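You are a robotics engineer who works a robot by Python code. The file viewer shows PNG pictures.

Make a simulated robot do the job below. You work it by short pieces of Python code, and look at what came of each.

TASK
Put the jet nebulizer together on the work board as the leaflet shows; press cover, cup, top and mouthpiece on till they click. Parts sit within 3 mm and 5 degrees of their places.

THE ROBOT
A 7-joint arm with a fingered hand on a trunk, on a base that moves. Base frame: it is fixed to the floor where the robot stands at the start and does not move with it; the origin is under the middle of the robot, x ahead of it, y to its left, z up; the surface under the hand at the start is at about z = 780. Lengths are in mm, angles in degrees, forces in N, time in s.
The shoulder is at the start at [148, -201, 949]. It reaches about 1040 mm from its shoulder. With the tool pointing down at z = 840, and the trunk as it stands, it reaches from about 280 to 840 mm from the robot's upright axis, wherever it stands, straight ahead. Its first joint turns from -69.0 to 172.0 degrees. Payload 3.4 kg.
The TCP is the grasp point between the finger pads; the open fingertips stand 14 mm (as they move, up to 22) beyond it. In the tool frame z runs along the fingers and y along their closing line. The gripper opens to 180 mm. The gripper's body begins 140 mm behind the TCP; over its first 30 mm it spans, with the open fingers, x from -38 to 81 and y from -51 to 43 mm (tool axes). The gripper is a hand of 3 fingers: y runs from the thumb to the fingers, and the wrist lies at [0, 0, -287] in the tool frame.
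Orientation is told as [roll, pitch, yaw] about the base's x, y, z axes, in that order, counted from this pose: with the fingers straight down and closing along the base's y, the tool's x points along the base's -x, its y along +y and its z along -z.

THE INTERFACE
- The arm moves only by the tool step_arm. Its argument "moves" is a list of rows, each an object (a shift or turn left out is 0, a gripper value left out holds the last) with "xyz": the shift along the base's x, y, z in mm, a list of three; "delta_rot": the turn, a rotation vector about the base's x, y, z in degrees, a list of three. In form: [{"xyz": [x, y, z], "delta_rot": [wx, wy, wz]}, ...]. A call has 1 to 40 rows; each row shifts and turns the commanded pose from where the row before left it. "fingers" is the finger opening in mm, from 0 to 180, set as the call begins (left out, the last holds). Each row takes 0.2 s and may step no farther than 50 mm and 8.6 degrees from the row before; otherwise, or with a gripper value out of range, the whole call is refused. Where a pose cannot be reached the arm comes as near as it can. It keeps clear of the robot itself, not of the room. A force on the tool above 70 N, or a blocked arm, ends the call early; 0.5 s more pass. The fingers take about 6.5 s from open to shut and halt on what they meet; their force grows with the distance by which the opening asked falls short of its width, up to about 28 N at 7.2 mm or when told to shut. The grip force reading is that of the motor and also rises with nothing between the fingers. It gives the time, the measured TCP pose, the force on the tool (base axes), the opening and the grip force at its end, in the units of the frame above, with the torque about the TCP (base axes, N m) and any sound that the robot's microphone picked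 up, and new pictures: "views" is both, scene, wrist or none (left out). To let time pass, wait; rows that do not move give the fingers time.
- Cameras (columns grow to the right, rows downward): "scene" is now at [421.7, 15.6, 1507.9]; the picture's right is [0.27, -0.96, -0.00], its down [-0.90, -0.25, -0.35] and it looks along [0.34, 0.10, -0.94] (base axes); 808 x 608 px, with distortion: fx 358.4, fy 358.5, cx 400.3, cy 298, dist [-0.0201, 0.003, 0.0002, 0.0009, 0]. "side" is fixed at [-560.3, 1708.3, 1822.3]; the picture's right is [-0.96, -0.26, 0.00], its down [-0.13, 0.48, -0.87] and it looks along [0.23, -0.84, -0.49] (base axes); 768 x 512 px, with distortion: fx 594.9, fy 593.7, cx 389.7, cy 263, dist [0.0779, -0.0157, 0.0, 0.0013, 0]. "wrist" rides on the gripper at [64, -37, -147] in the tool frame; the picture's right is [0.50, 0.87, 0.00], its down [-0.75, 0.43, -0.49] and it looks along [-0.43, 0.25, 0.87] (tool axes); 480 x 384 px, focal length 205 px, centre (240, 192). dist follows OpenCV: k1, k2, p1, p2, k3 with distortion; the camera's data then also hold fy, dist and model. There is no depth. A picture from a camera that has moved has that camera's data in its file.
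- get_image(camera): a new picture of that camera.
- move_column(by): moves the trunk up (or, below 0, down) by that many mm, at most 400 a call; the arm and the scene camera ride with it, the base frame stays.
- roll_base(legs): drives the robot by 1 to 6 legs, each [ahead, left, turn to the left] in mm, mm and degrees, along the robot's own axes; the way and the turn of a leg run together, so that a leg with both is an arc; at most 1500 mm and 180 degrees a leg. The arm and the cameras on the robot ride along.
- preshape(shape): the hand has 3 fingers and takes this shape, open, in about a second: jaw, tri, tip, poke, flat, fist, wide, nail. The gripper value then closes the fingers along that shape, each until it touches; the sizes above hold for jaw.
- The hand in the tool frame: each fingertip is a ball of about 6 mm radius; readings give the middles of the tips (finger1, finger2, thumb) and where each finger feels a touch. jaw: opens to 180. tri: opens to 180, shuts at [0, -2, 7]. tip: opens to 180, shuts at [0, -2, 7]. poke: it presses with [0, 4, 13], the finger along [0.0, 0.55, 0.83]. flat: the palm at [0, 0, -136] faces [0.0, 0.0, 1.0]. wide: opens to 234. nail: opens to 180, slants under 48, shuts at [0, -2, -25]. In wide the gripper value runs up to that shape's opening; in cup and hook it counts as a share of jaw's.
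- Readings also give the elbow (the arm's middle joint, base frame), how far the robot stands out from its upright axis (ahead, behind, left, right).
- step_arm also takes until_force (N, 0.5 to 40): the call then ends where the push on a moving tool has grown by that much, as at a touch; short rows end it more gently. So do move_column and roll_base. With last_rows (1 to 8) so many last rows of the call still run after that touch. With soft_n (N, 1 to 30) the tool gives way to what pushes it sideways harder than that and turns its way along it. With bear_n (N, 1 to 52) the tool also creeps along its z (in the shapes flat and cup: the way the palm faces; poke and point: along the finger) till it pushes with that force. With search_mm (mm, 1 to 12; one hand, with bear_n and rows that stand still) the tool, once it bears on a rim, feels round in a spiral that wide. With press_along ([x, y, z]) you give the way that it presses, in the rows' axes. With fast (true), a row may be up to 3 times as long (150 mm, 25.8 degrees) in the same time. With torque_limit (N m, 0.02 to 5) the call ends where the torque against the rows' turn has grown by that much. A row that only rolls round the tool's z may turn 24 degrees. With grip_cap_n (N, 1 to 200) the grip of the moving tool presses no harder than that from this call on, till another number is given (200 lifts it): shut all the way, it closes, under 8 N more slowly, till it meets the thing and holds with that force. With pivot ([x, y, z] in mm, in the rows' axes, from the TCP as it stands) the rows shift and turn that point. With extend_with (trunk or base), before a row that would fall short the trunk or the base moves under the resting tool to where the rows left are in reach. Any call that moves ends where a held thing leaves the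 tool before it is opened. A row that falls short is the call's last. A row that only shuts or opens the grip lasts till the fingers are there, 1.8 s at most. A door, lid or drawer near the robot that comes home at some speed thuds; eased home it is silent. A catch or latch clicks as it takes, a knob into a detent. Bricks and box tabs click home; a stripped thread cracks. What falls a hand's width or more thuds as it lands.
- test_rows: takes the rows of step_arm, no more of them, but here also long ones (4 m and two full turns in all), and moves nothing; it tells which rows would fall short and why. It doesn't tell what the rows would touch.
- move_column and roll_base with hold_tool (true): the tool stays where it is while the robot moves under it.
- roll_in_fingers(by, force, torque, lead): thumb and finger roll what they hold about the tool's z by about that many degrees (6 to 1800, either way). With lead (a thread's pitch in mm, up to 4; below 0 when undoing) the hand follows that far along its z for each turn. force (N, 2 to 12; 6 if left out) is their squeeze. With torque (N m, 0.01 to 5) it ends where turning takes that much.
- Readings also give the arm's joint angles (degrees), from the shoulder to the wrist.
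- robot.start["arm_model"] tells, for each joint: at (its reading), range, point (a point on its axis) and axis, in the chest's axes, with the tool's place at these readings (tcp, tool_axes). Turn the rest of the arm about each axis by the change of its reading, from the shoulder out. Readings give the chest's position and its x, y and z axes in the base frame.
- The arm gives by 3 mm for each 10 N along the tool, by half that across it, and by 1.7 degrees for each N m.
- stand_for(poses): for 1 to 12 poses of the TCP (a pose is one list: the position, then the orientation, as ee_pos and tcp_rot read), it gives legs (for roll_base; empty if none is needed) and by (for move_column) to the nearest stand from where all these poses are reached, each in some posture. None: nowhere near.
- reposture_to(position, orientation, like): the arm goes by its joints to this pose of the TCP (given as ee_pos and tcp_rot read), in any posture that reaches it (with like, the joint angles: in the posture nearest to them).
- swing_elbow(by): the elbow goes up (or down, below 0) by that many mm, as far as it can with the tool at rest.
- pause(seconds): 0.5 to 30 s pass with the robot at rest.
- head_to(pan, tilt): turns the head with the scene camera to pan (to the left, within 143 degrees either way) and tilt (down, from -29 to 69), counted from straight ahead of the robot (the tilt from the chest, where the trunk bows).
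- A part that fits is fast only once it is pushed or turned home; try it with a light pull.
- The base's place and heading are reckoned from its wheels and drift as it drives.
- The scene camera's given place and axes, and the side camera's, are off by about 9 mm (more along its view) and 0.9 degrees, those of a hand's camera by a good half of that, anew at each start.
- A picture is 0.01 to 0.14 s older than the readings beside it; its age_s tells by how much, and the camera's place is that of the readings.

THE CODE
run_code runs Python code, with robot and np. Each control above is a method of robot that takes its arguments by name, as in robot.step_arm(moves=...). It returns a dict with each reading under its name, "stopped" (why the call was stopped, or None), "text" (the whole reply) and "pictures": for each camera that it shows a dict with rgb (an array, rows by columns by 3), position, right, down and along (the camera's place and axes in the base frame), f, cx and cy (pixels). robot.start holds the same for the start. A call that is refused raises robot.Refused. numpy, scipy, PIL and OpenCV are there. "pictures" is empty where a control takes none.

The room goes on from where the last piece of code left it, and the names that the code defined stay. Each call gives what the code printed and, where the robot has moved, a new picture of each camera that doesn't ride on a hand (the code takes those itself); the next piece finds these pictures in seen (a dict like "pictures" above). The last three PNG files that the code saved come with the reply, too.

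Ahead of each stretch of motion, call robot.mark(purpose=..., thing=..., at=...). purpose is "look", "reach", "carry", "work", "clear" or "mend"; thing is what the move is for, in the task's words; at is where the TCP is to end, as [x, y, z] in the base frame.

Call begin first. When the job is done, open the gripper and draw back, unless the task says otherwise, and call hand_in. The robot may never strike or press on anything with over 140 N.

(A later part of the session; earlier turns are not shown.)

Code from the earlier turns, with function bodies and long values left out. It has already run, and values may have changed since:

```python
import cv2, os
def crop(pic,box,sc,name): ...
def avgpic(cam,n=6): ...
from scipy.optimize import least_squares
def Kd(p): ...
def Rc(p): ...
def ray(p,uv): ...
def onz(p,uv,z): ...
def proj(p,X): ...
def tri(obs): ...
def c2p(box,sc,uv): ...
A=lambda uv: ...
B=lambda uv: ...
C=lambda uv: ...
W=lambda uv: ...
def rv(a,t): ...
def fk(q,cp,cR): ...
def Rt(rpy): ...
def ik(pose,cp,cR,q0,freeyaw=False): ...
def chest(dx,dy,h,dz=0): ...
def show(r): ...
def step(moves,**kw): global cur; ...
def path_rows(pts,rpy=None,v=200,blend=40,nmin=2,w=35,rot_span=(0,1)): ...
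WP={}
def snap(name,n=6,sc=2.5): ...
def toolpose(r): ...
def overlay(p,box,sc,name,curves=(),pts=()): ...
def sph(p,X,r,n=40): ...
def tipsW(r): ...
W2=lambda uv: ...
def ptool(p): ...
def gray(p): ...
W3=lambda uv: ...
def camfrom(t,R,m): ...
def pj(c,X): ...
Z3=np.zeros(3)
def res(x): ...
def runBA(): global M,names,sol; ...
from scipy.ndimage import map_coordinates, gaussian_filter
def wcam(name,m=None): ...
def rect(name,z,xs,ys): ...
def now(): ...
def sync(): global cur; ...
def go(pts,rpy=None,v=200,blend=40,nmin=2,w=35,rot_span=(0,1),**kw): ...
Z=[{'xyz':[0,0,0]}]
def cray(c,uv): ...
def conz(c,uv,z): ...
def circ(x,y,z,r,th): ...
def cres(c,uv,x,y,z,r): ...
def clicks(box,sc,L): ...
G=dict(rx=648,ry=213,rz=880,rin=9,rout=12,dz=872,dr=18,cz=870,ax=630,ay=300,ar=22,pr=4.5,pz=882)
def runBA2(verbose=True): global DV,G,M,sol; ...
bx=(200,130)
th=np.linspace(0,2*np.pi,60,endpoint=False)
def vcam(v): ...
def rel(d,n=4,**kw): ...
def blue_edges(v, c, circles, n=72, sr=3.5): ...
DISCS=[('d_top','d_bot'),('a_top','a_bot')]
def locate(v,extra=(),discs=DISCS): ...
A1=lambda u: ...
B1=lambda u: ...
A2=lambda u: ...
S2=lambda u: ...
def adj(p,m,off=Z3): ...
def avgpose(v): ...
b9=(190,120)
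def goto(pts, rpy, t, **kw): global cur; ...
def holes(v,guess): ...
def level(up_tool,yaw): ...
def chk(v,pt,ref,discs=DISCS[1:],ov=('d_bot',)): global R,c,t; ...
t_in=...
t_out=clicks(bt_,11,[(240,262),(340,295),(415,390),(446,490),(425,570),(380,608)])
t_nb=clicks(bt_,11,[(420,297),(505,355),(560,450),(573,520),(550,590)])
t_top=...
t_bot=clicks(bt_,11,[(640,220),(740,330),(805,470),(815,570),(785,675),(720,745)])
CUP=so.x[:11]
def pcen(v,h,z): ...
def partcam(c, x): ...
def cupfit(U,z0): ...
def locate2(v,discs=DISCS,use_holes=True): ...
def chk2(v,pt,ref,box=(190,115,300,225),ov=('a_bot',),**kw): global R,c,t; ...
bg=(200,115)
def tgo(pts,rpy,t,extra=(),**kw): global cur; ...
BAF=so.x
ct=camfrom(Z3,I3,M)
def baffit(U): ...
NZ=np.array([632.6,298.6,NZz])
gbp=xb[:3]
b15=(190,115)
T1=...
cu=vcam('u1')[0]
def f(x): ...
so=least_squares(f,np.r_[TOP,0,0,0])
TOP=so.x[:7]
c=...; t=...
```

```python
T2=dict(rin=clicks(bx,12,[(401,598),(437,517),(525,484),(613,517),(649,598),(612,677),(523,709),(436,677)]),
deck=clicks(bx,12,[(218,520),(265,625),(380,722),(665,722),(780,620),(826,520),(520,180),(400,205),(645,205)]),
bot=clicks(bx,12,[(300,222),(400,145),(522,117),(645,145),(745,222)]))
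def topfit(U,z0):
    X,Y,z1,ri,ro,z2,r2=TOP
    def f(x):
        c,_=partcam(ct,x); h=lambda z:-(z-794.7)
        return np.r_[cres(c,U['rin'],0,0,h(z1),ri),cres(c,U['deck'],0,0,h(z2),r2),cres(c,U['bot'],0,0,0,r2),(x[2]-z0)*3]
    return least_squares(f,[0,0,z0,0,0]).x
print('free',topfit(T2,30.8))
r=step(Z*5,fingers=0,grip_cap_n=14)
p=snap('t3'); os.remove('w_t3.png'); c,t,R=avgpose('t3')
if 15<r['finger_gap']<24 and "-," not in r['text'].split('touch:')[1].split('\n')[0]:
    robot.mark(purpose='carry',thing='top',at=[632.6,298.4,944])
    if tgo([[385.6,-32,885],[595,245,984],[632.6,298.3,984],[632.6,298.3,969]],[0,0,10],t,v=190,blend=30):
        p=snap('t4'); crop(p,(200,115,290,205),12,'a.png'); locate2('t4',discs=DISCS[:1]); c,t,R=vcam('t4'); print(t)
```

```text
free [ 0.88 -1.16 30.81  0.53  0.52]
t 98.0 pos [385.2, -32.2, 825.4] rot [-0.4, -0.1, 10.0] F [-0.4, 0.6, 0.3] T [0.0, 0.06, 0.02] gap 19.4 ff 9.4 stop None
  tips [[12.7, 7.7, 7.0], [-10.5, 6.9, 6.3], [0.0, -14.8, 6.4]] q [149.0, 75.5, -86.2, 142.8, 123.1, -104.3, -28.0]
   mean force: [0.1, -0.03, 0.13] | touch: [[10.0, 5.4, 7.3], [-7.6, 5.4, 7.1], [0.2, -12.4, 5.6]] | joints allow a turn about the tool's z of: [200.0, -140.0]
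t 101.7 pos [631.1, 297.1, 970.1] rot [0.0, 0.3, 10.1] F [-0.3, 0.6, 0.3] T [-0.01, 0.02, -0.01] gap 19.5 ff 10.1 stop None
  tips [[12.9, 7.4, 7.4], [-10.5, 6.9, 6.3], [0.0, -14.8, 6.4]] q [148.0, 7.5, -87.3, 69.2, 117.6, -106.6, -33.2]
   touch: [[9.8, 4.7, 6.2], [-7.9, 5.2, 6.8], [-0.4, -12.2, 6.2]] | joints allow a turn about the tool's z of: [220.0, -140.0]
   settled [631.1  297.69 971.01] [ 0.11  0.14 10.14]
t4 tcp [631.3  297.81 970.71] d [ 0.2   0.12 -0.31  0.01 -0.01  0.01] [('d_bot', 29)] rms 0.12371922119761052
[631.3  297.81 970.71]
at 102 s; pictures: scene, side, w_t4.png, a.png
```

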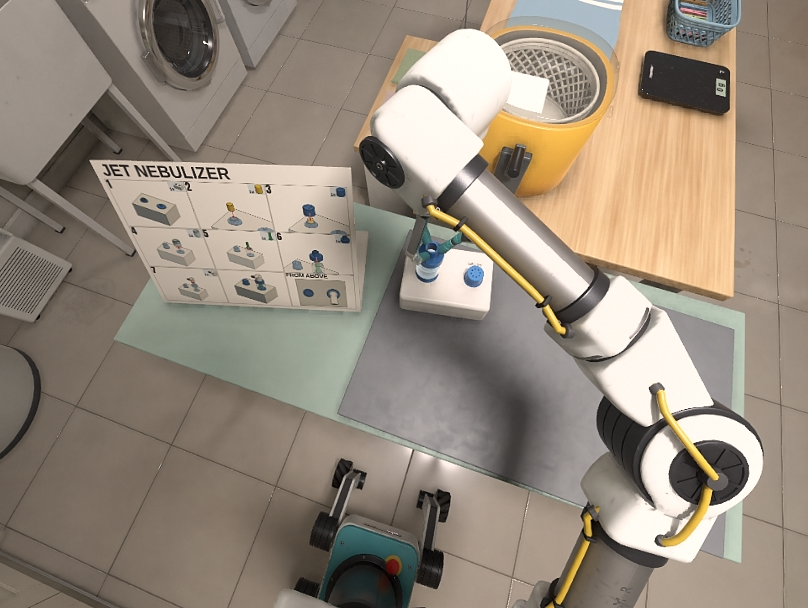

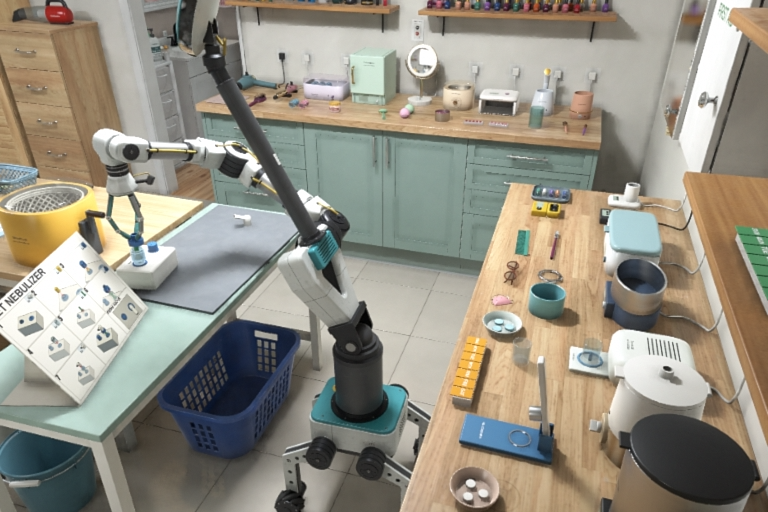

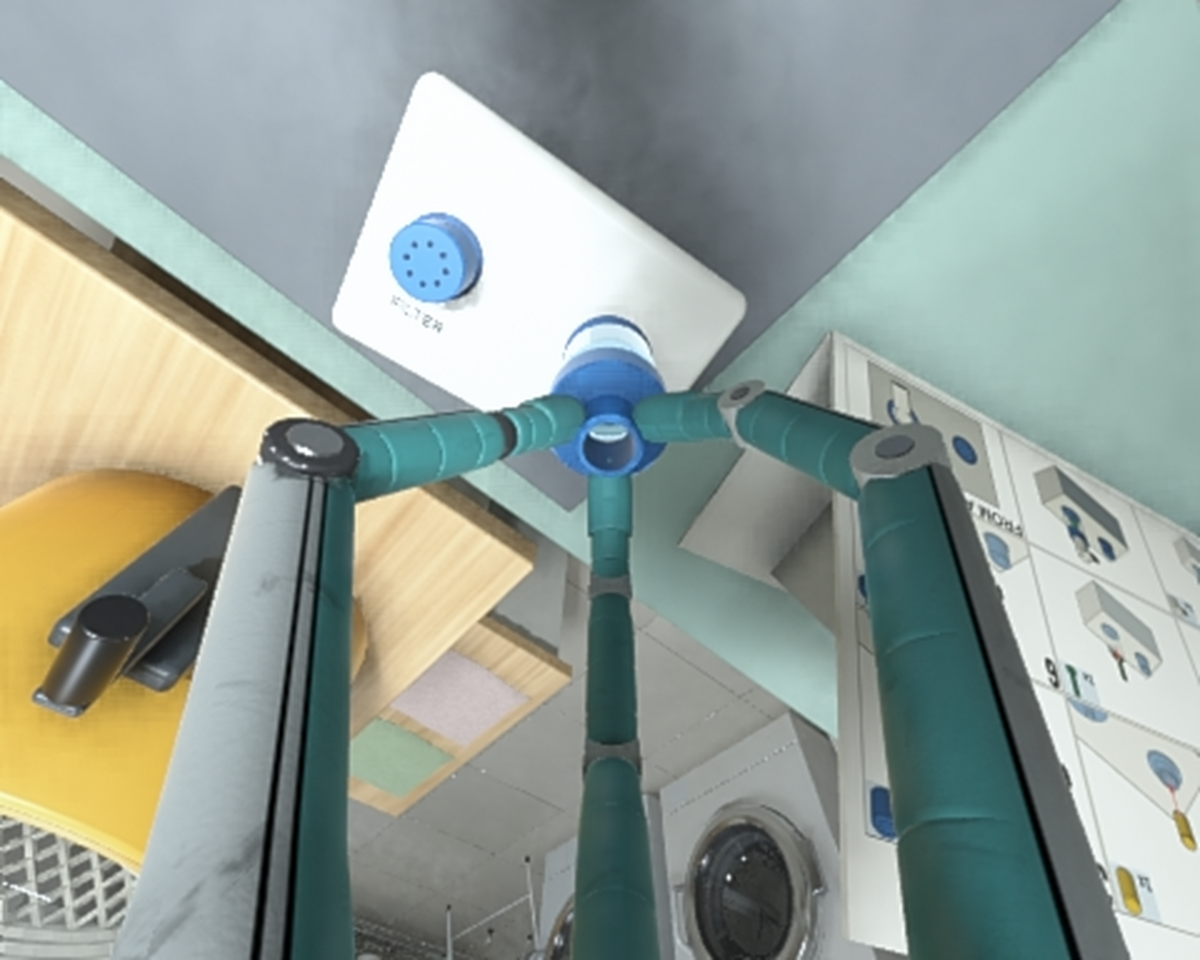

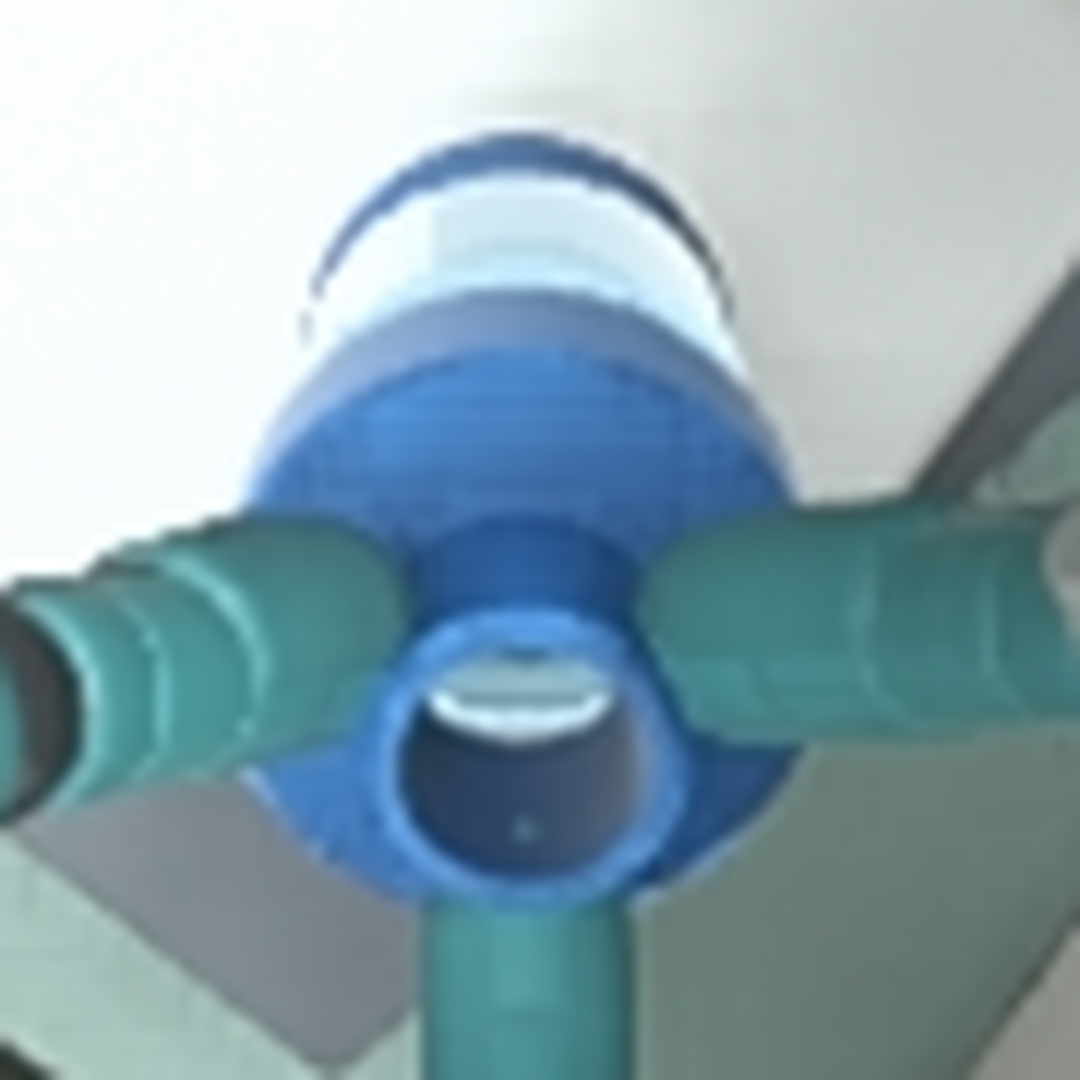

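```python
b12=(200,115)
T4=dict(rin=clicks(b12,12,[(399,765),(435,683),(523,651),(611,683),(648,765),(611,845),(522,878),(434,845)]),
deck=clicks(b12,12,[(243,775),(310,853),(400,902),(650,900),(735,850),(803,765),(520,345),(400,370),(645,372)]),
bot=clicks(b12,12,[(298,392),(400,313),(522,285),(645,313),(746,392),(785,455),(260,455)]))
xt=topfit(T4,31.3); print(xt)
cg=vcam('g10')[0]; print('baffle top',conz(cg,c2p(b15,9,(474,455)),932),'rim',least_squares(lambda x:cres(cg,clicks(b15,9,[(473,568),(380,540),(565,541),(360,522),(590,520)]),x[0],x[1],919.3,CUP[3]),[632,298]).x)
RIM=np.array([632.6,298.6,919.8]); tb=xt[:3]; Rn,rpy=level(partcam(ct,xt)[1]@[0,0,-1],10); tgt=RIM+[0,0,4]-Rn@tb; print(rpy,tgt,t+R@tb-RIM)
tgt[:2]=t[:2]+(tgt[:2]-t[:2])*0.9
goto([tgt+[0,0,9],tgt],rpy,t,v=25,blend=4,rot_span=(0,.6))
e=chk2('t5',tb,RIM)
```

```text
[ 1.31 -1.39 31.25  0.06  0.19]
baffle top [[632.5  299.25 932.  ]] rim [632.39 299.41]
[0.06209567444019448, -0.19121098922889182, 9.999896385147217] [633.56 300.14 955.05] [-2.43 -2.33 19.66]
t 103.1 pos [633.1, 300.3, 954.9] rot [0.2, -0.2, 9.5] F [-0.6, 0.2, -0.4] T [0.02, 0.01, -0.01] gap 19.5 ff 9.6 stop None
  tips [[12.9, 7.4, 7.4], [-10.5, 6.9, 6.3], [0.0, -14.8, 6.4]] q [146.8, 8.3, -87.6, 71.6, 116.7, -104.8, -31.6]
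   touch: [[10.5, 5.0, 7.0], [-8.4, 5.0, 7.3], [0.3, -12.2, 6.1]] | joints allow a turn about the tool's z of: [220.0, -140.0]
   settled [633.55 298.63 954.78] [ 0.17 -0.24  9.65]
t5 tcp [633.37 300.55 954.77] d [-0.18  1.93 -0.02  0.02  0.   -0.  ] [('d_bot', 30), ('a_bot', 9)] rms 0.12662943509018865
part - ref [-0.18  0.49  3.71]
at 103 s; pictures: scene, side, a.png
```

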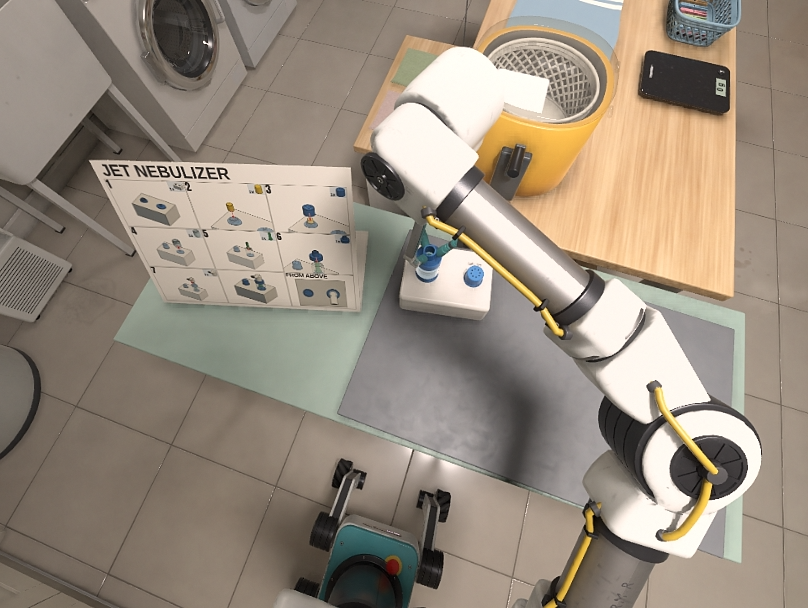

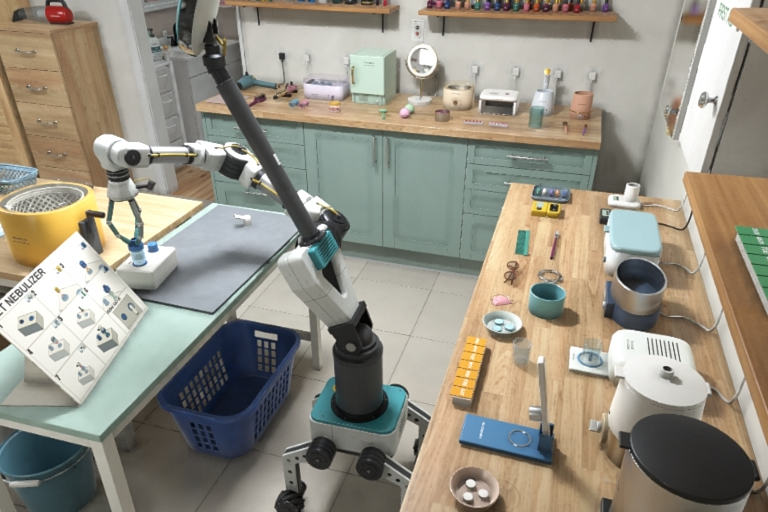

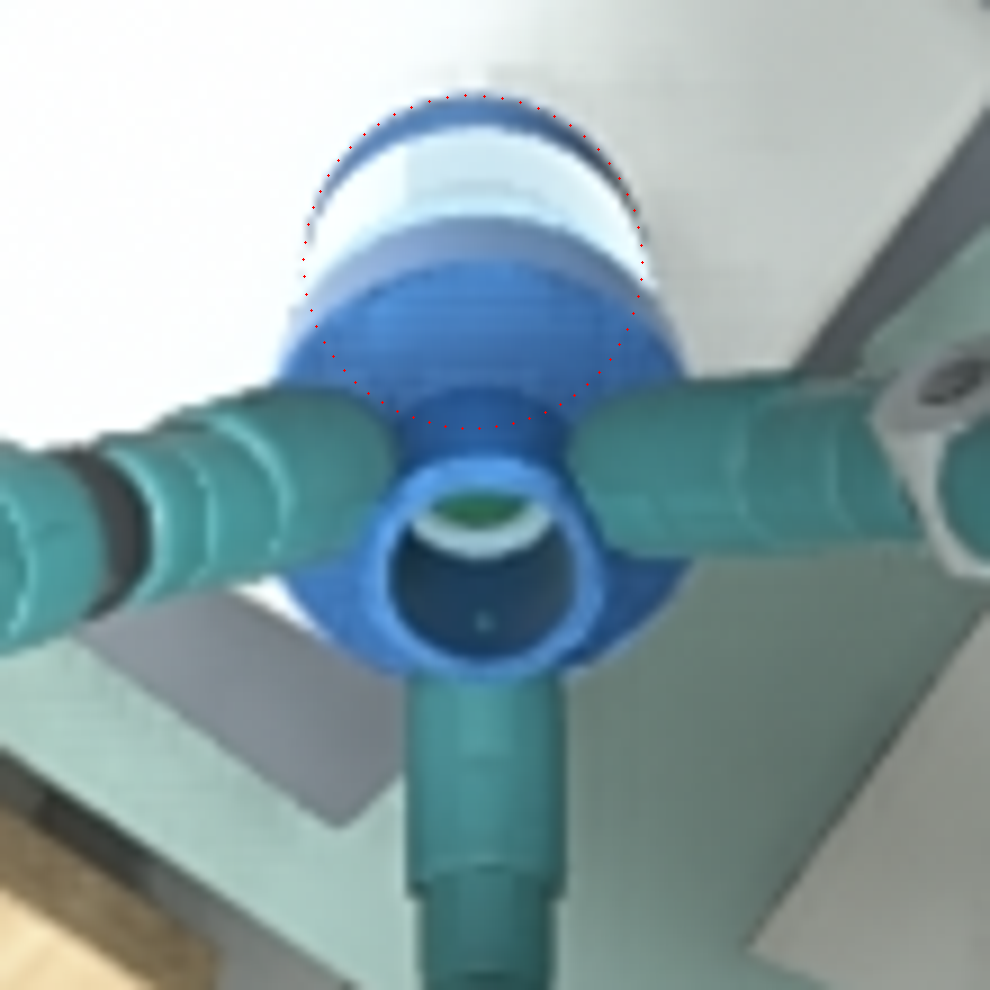

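```python
step([{'xyz':[0,0,-1.3]}]*9,until_force=4)
e=chk2('t6',tb,RIM)
```

```text
t 105.7 pos [633.3, 300.1, 944.6] rot [0.2, -0.2, 9.5] F [0.4, 0.7, 1.8] T [0.01, 0.05, 0.04] gap 19.8 ff 13.9 stop stopped in row 9: the force on the tool changed by as much as was asked; the commanded pose now lies on the row's line, as far along as the tool got
  tips [[12.9, 6.8, 6.4], [-10.3, 5.8, 7.1], [0.0, -14.8, 6.4]] q [146.0, 8.9, -87.7, 73.2, 116.1, -104.0, -31.0]
   touch: [[9.8, 4.8, 6.5], [-8.1, 5.9, 6.8], [-0.2, -12.3, 6.0]] | joints allow a turn about the tool's z of: [220.0, -140.0] | heard: snap | stopped in row 9: the force on the tool changed by as much as was asked; the commanded pose now lies on the row's line, as far along as the tool got
t6 tcp [633.34 300.08 945.01] d [-1.01 -1.16 -0.49 -0.02  0.01  0.  ] [('d_bot', 26), ('a_bot', 13)] rms 0.14859092554331121
part - ref [-0.15  0.06 -6.05]
at 106 s; pictures: scene, side, a.png
```

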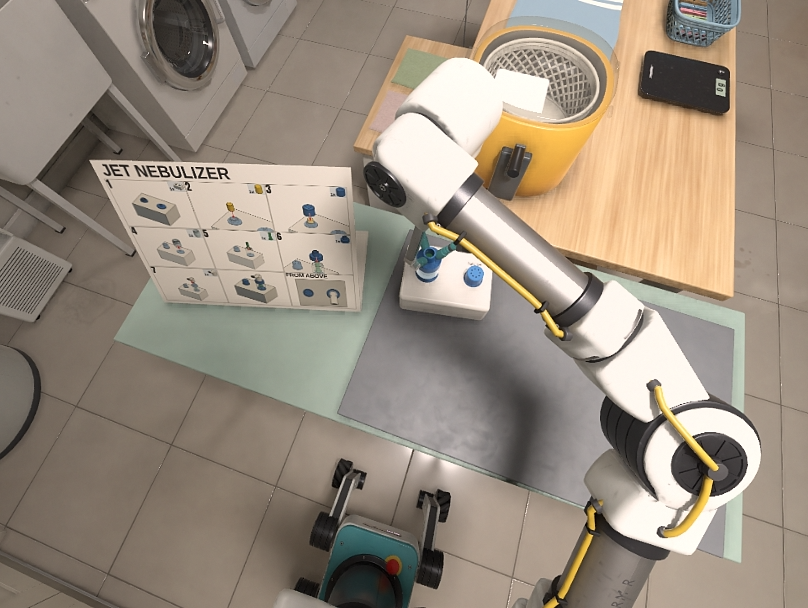

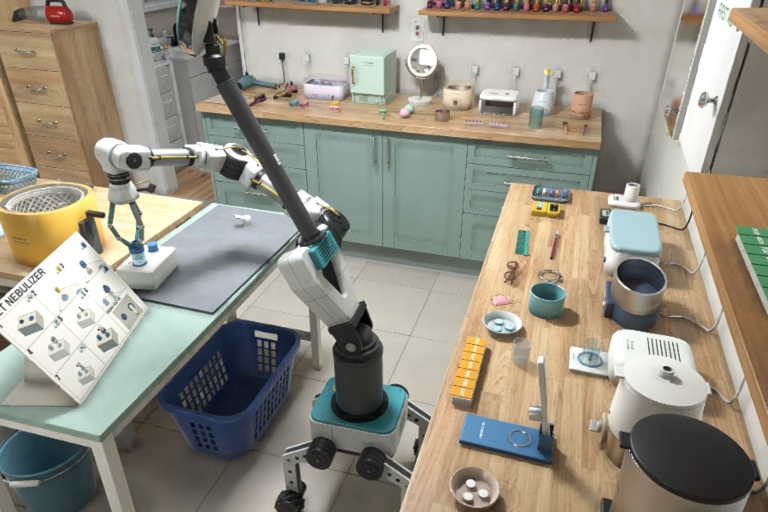

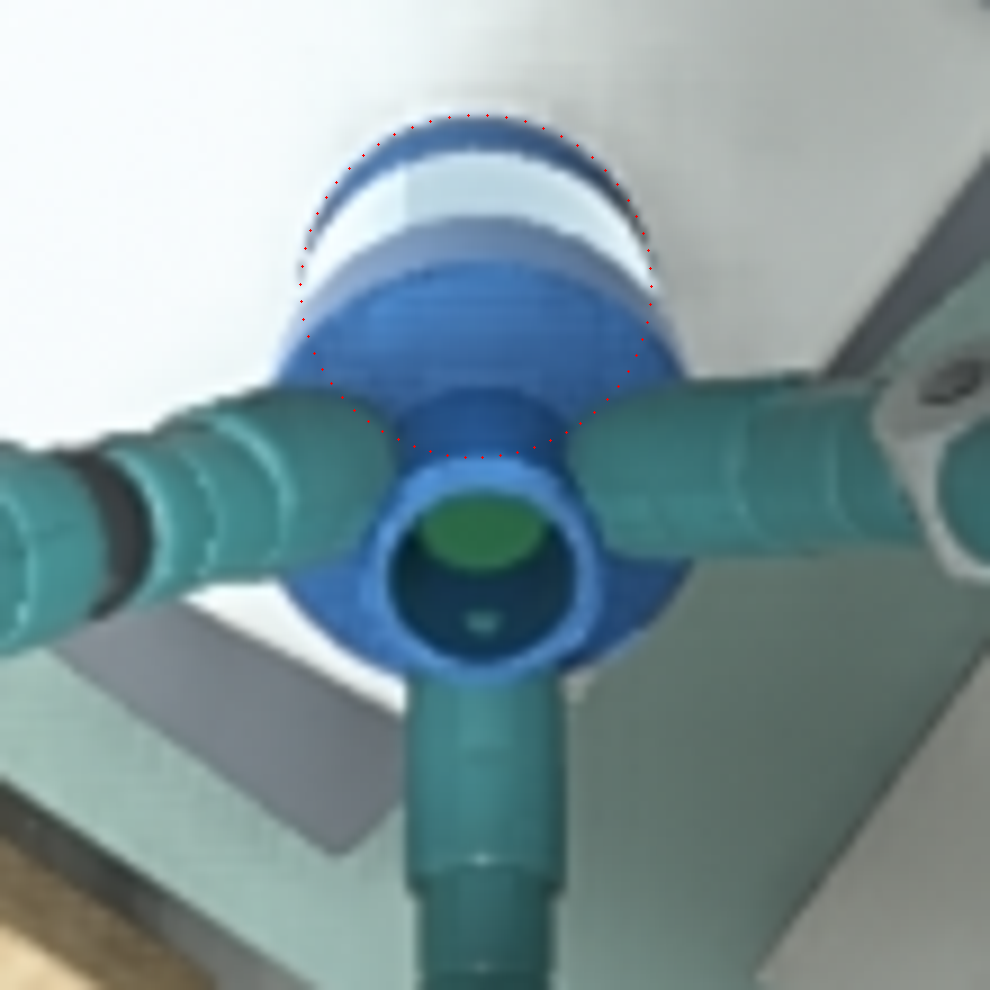

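```python
robot.mark(purpose='work',thing='top',at=[633.3,300,944])
step([{'xyz':[0,0,-1.2]}]*4,until_force=10)
step([{'xyz':[0,0,2.2]}]*3+[{'xyz':[0,0,1]}]+Z*2)
e=chk2('t7',tb,RIM)
```

```text
t 106.8 pos [633.5, 299.3, 943.0] rot [0.3, -0.5, 9.6] F [0.4, 1.1, 7.1] T [0.0, 0.0, 0.03] gap 21.0 ff 14.1 stop None
  tips [[12.9, 6.8, 6.4], [-10.3, 5.8, 7.1], [0.0, -14.8, 6.4]] q [145.7, 9.1, -87.7, 73.6, 115.8, -103.7, -30.9]
   touch: [[9.9, 4.7, 5.6], [-7.6, 4.3, 6.6], [0.2, -12.0, 5.8]] | joints allow a turn about the tool's z of: [220.0, -140.0]
t 108.3 pos [633.3, 300.3, 945.9] rot [0.2, -0.2, 9.6] F [-0.6, -2.2, -6.8] T [0.01, -0.01, -0.05] gap 20.3 ff 13.7 stop None
  tips [[12.9, 6.8, 6.4], [-10.3, 5.8, 7.1], [0.0, -14.8, 6.4]] q [145.9, 8.7, -87.3, 73.0, 115.9, -104.3, -30.9]
   mean force: [-1.65, -1.12, -5.8] | touch: [[11.1, 4.7, 5.6], [-7.0, 5.2, 7.3], [0.3, -12.5, 5.7]] | joints allow a turn about the tool's z of: [220.0, -140.0]
t7 tcp [633.72 300.51 946.31] d [-1.99  0.12 -0.98  0.    0.01  0.01] [('d_bot', 25), ('a_bot', 12)] rms 0.13569690757002692
part - ref [ 0.25  0.47 -4.75]
at 108 s; pictures: scene, side, a.png
```

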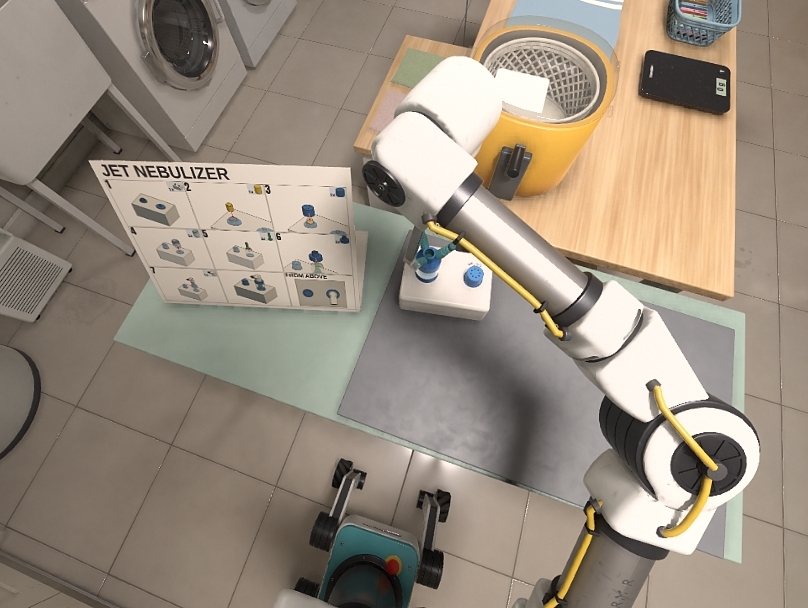

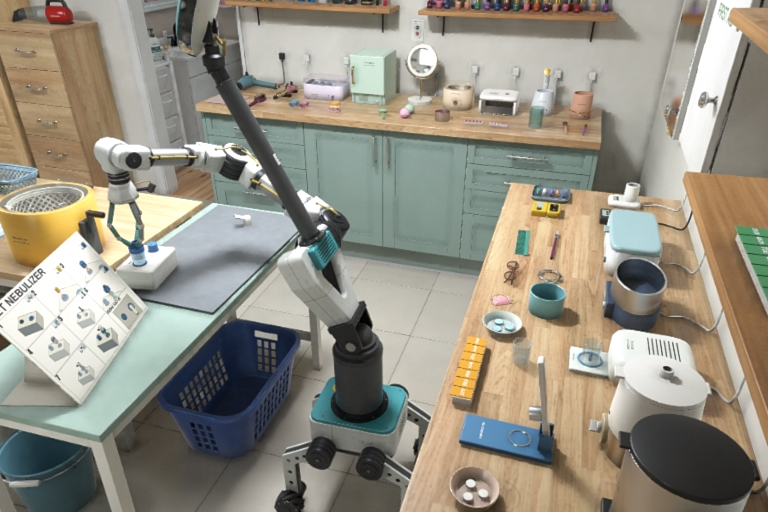

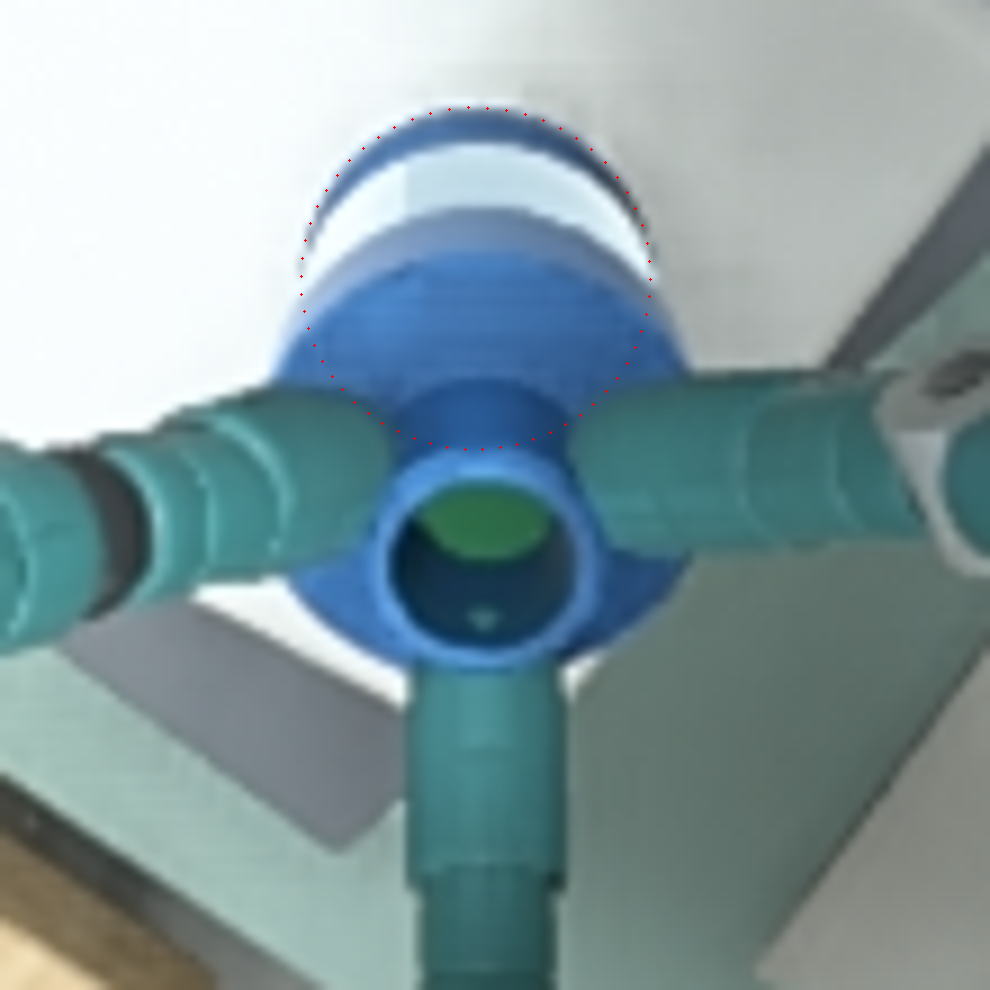

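```python
robot.mark(purpose='clear',thing='top',at=[633,299,978])
step([{'xyz':[-0.2,-0.2,-0.9]}]*2+Z,fingers=36)
go([[632.8,299,978]],[0,0,18],v=100,fingers=46)
e=chk2('t8',Z3,RIM)
crop(WP['t1'],(0,130,85,225),11,'b.png'); crop(WP['c1'],(365,0,465,105),10,'c.png')
def line_heading(v,p0,p1,z,n=25):
    g=WP[v]['rgb'].mean(2); p0,p1=np.array(p0),np.array(p1); d=(p1-p0)/np.linalg.norm(p1-p0); nr=np.array([d[1],-d[0]]); ss=np.arange(-4,4.01,.1); Q=[]
    for a in np.linspace(0,1,n):
        q=p0+(p1-p0)*a+np.outer(ss,nr); y=gaussian_filter(map_coordinates(g,q.T[::-1],order=1),5); Q.append(q[np.argmax(np.abs(np.gradient(y)))])
    P=conz(vcam(v)[0],np.array(Q),z)[:,:2]; u,s_,vt=np.linalg.svd(P-P.mean(0)); return np.degrees(np.arctan2(vt[0,1],vt[0,0]))%90,s_[1]/n**.5
print('seats',np.degrees(np.arctan2(G['ay']-G['ry'],G['ax']-G['rx']))-90)
print(line_heading('t4',W2((460,86)),W2((725,281)),865),line_heading('t4',W2((412,95)),W2((342,285)),865),line_heading('u4',W2((405,56)),W2((745,302)),865),line_heading('u4',W2((350,75)),W2((275,320)),865))
```

```text
t 111.3 pos [634.3, 299.1, 946.9] rot [0.2, -0.2, 9.6] F [-0.5, 0.4, -0.2] T [0.01, 0.05, -0.03] gap 34.4 ff 0.1 stop None
  tips [[21.3, 12.1, 6.9], [-21.1, 11.9, 6.5], [-0.3, -23.6, 8.1]] q [145.9, 8.8, -87.2, 72.9, 115.8, -104.4, -31.0]
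   joints allow a turn about the tool's z of: [220.0, -140.0]
t 112.1 pos [633.2, 296.7, 976.3] rot [-0.1, 0.2, 18.0] F [0.4, -0.6, 0.7] T [-0.01, 0.01, 0.0] gap 44.7 ff 0.0 stop None
  tips [[26.1, 14.2, 7.2], [-25.9, 14.9, 7.6], [0.1, -28.9, 8.6]] q [146.7, 7.0, -84.5, 68.0, 115.5, -108.8, -41.0]
   joints allow a turn about the tool's z of: [230.0, -130.0]
   settled [632.63 296.94 975.42] [ 0.08  0.2  18.09]
t8 tcp [632.36 297.48 975.67] d [-0.27  0.54  0.25  0.02  0.02 -0.01] [('d_bot', 30), ('a_bot', 4)] rms 0.13099218141709082
part - ref [-0.24 -1.12 55.87]
seats 7.454295975176038
(7.55379074245532, 0.08051777664384481) (7.201173422294956, 0.1448637104867483) (7.502403901184394, 0.16164984142879554) (7.203189722240542, 0.10281706702814811)
at 112 s; pictures: scene, side, a.png, b.png, c.png
```

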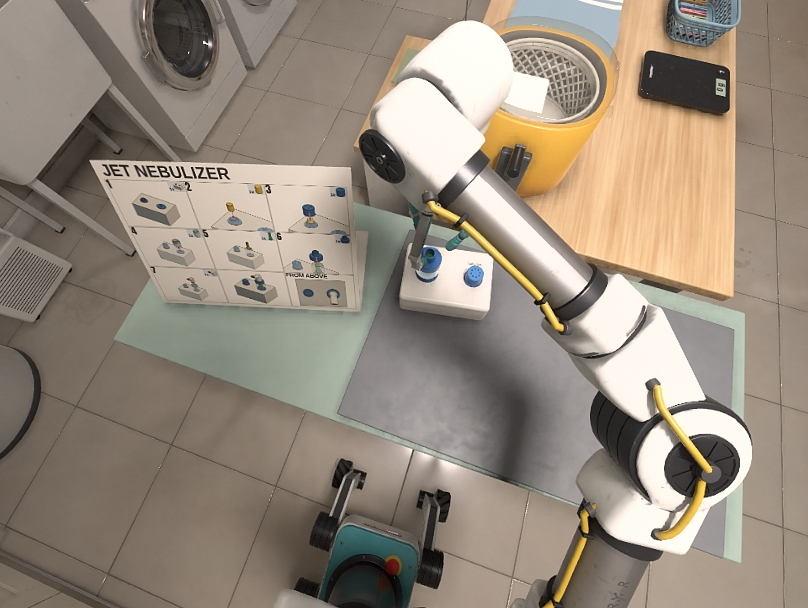

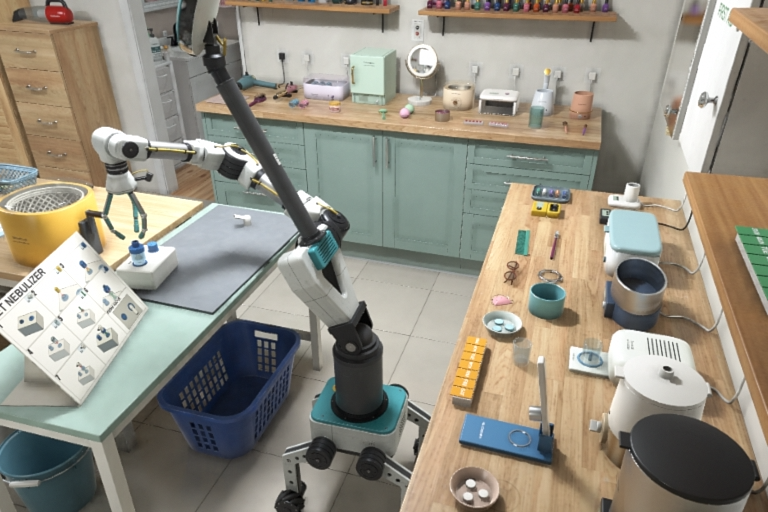

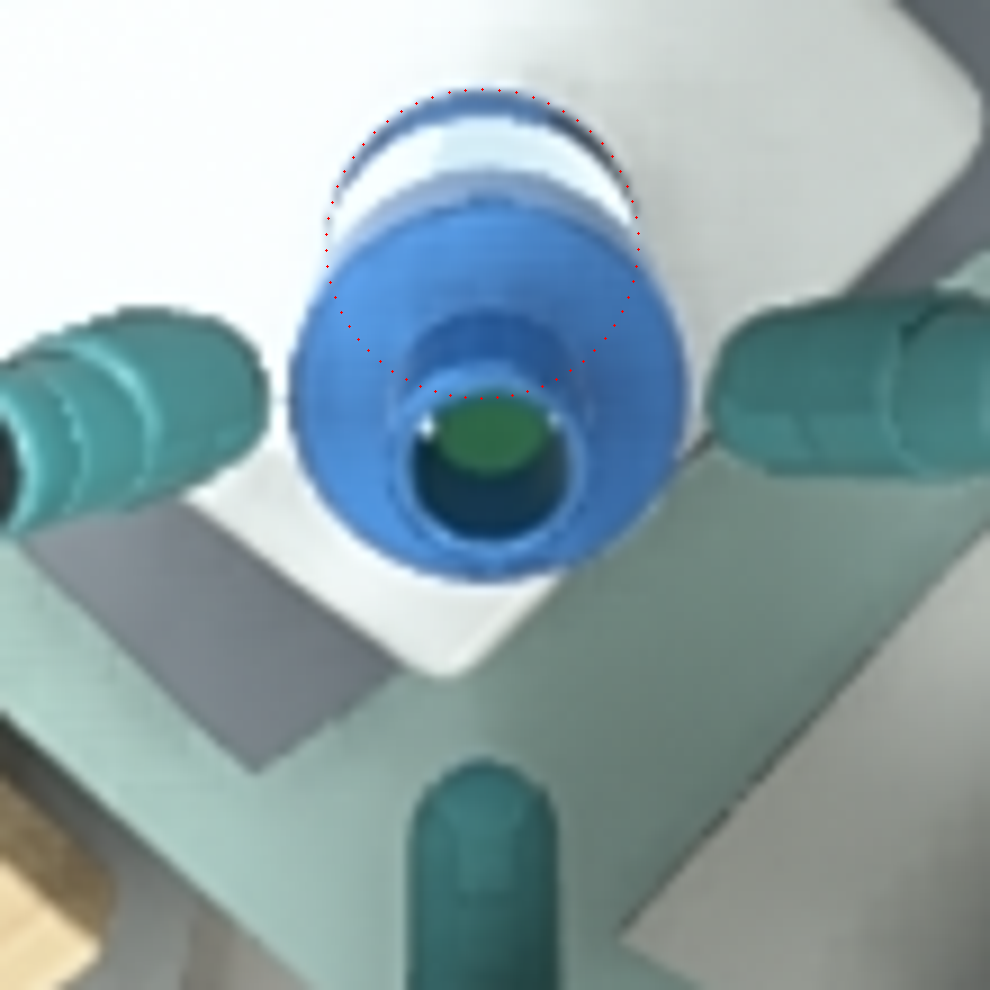

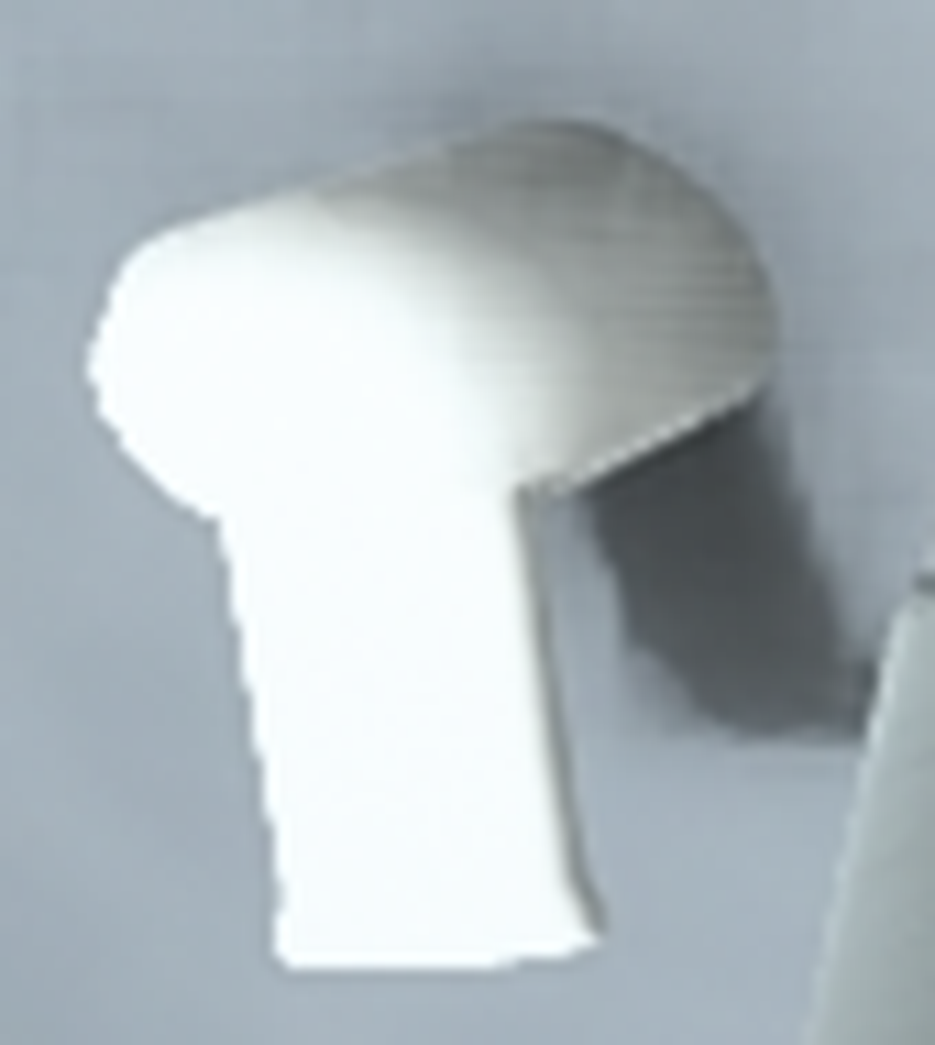

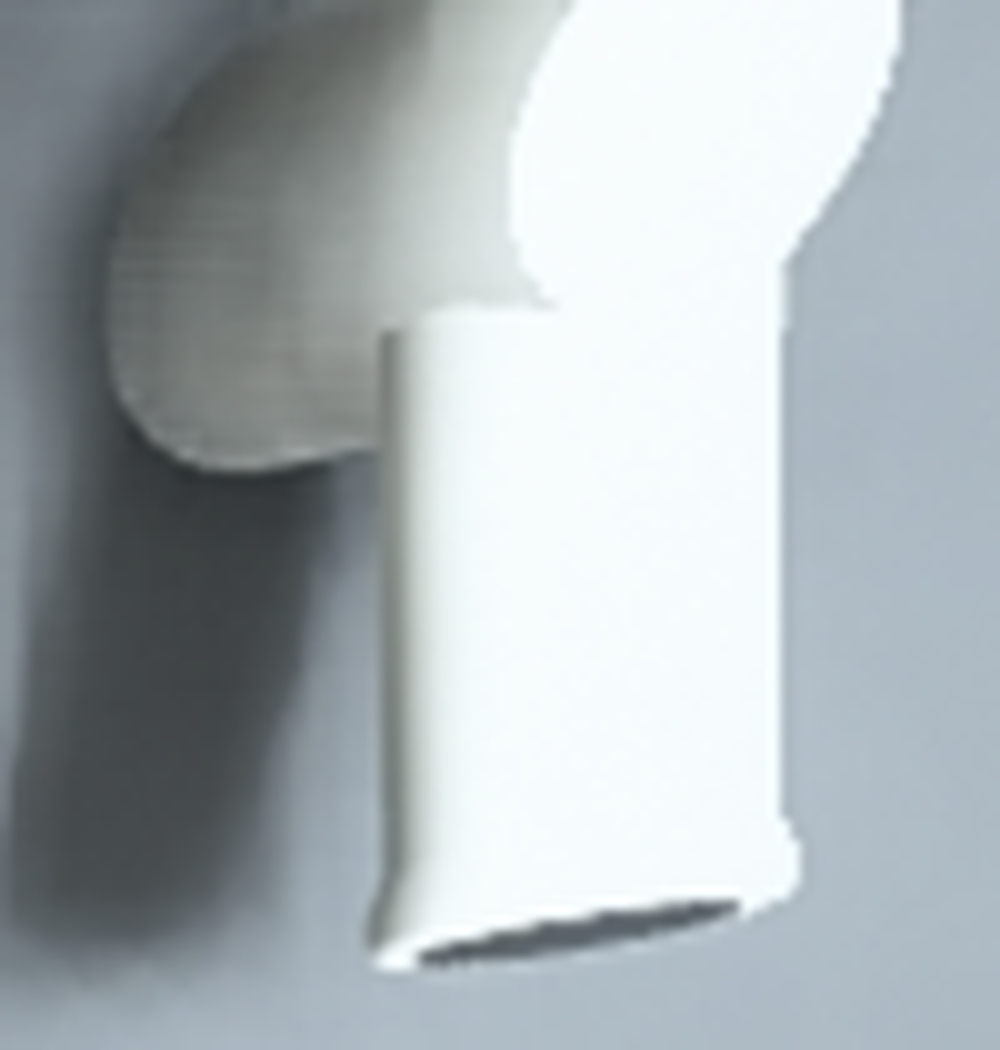

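```python
MO=[('t1','base',clicks((0,130),11,[(555,118),(650,150),(735,225),(777,320),(762,385)])),
('c1','base',clicks((365,0),10,[(200,75),(135,175),(107,290),(125,410),(200,468)])),
('c1','top',clicks((365,0),10,[(565,15),(520,100),(509,190),(530,275),(900,20),(875,120),(820,215)])),
('g1','top',clicks(bg,11,[(163,735),(195,673),(265,648),(335,673),(366,735),(190,790)])),
('g2','top',clicks(b9,7,[(159,628),(183,586),(233,570),(283,588),(305,630),(180,668),(232,687)])),
('g2','base',clicks(b9,7,[(180,458),(215,433),(255,428),(300,443),(335,490)]))]
MC={v:vcam(v)[0] for v in ('t1','c1','g1','g2')}
TIP=[('c1',c2p((365,0),10,(580,933))),('g1',W2((564.5,545)))]
def f(x):
    X,Y,rb,zt,rt=x[:5]; cams={v:(MC[v][0]+d,MC[v][1]) for v,d in zip(MC,x[8:].reshape(-1,3))}
    r=[x[8:]*.8]+[cres(cams[v],u,X,Y,*((794.7,rb) if k=='base' else (zt,rt))) for v,k,u in MO]+[pj(cams[v],x[5:8])[0]-u for v,u in TIP]
    return np.concatenate(r)
so=least_squares(f,np.r_[513,-189,14,834,10,548,-156,841,np.zeros(12)]); MP=so.x[:8]; hd=np.degrees(np.arctan2(MP[6]-MP[1],MP[5]-MP[0])); print(so.x,hd,np.std(so.fun))
T8=dict(rin=clicks(b15,9,[(410,465),(433,411),(490,388),(547,411),(571,465),(547,520),(490,542),(433,520)]),deck=clicks(b15,9,[(289,400),(345,262),(490,200),(635,262),(691,400),(630,530),(490,584),(348,530)]),bot=clicks(b15,9,[(380,203),(487,167),(595,203)]))
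def f(x):
    X,Y,z1,ri,ro,z2,r2=TOP; h=lambda z:x[2]+z-794.7
    return np.r_[cres(c,T8['rin'],x[0],x[1],h(z1),ri),cres(c,T8['deck'],x[0],x[1],h(z2),r2),cres(c,T8['bot'],x[0],x[1],x[2],r2),(x[2]-913.5)*2]
xs_=least_squares(f,[632,298,913]).x; NECK=np.array([xs_[0],xs_[1],xs_[2]+TOP[2]-794.7]); print('neck top',NECK)
robot.mark(purpose='reach',thing='mouthpiece',at=[float(MP[0]),float(MP[1]),818])
if abs(hd-41)<5 and tgo([[620,265,982],[530,-130,900],[MP[0],MP[1],885],[MP[0],MP[1],862]],[0,0,hd+30],t,v=220,blend=30,fingers=46,rot_span=(0,.85),extra=[{'xyz':[0,0,-22]}]*2):
    p=snap('m1'); crop(p,(170,120,290,230),9,'a.png'); c,t,R=avgpose('m1'); print(t)
```

```text
[ 515.51 -187.71   15.55  831.75   11.16  550.84 -157.17  841.89    0.21   -0.05    0.2    -0.43   -0.49   -0.17    0.5     0.29    0.18   -0.27    0.25
    0.22] 40.83611906692937 0.24755558593782395
neck top [632.5  298.56 946.1 ]
t 115.6 pos [515.3, -187.2, 861.9] rot [-0.3, -0.4, 70.9] F [0.2, 0.3, -0.3] T [0.01, 0.02, -0.03] gap 44.7 ff 0.0 stop None
  tips [[26.1, 14.2, 7.2], [-26.4, 14.5, 7.2], [0.1, -28.9, 8.6]] q [143.7, 74.3, -88.7, 110.7, 107.2, -112.6, -120.5]
   joints allow a turn about the tool's z of: [290.0, -50.0]
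   settled [ 515.14 -186.75  861.18] [-0.39 -0.29 70.82]
[ 515.22 -186.97  861.54]
at 116 s; pictures: scene, side, w_m1.png, a.png
```

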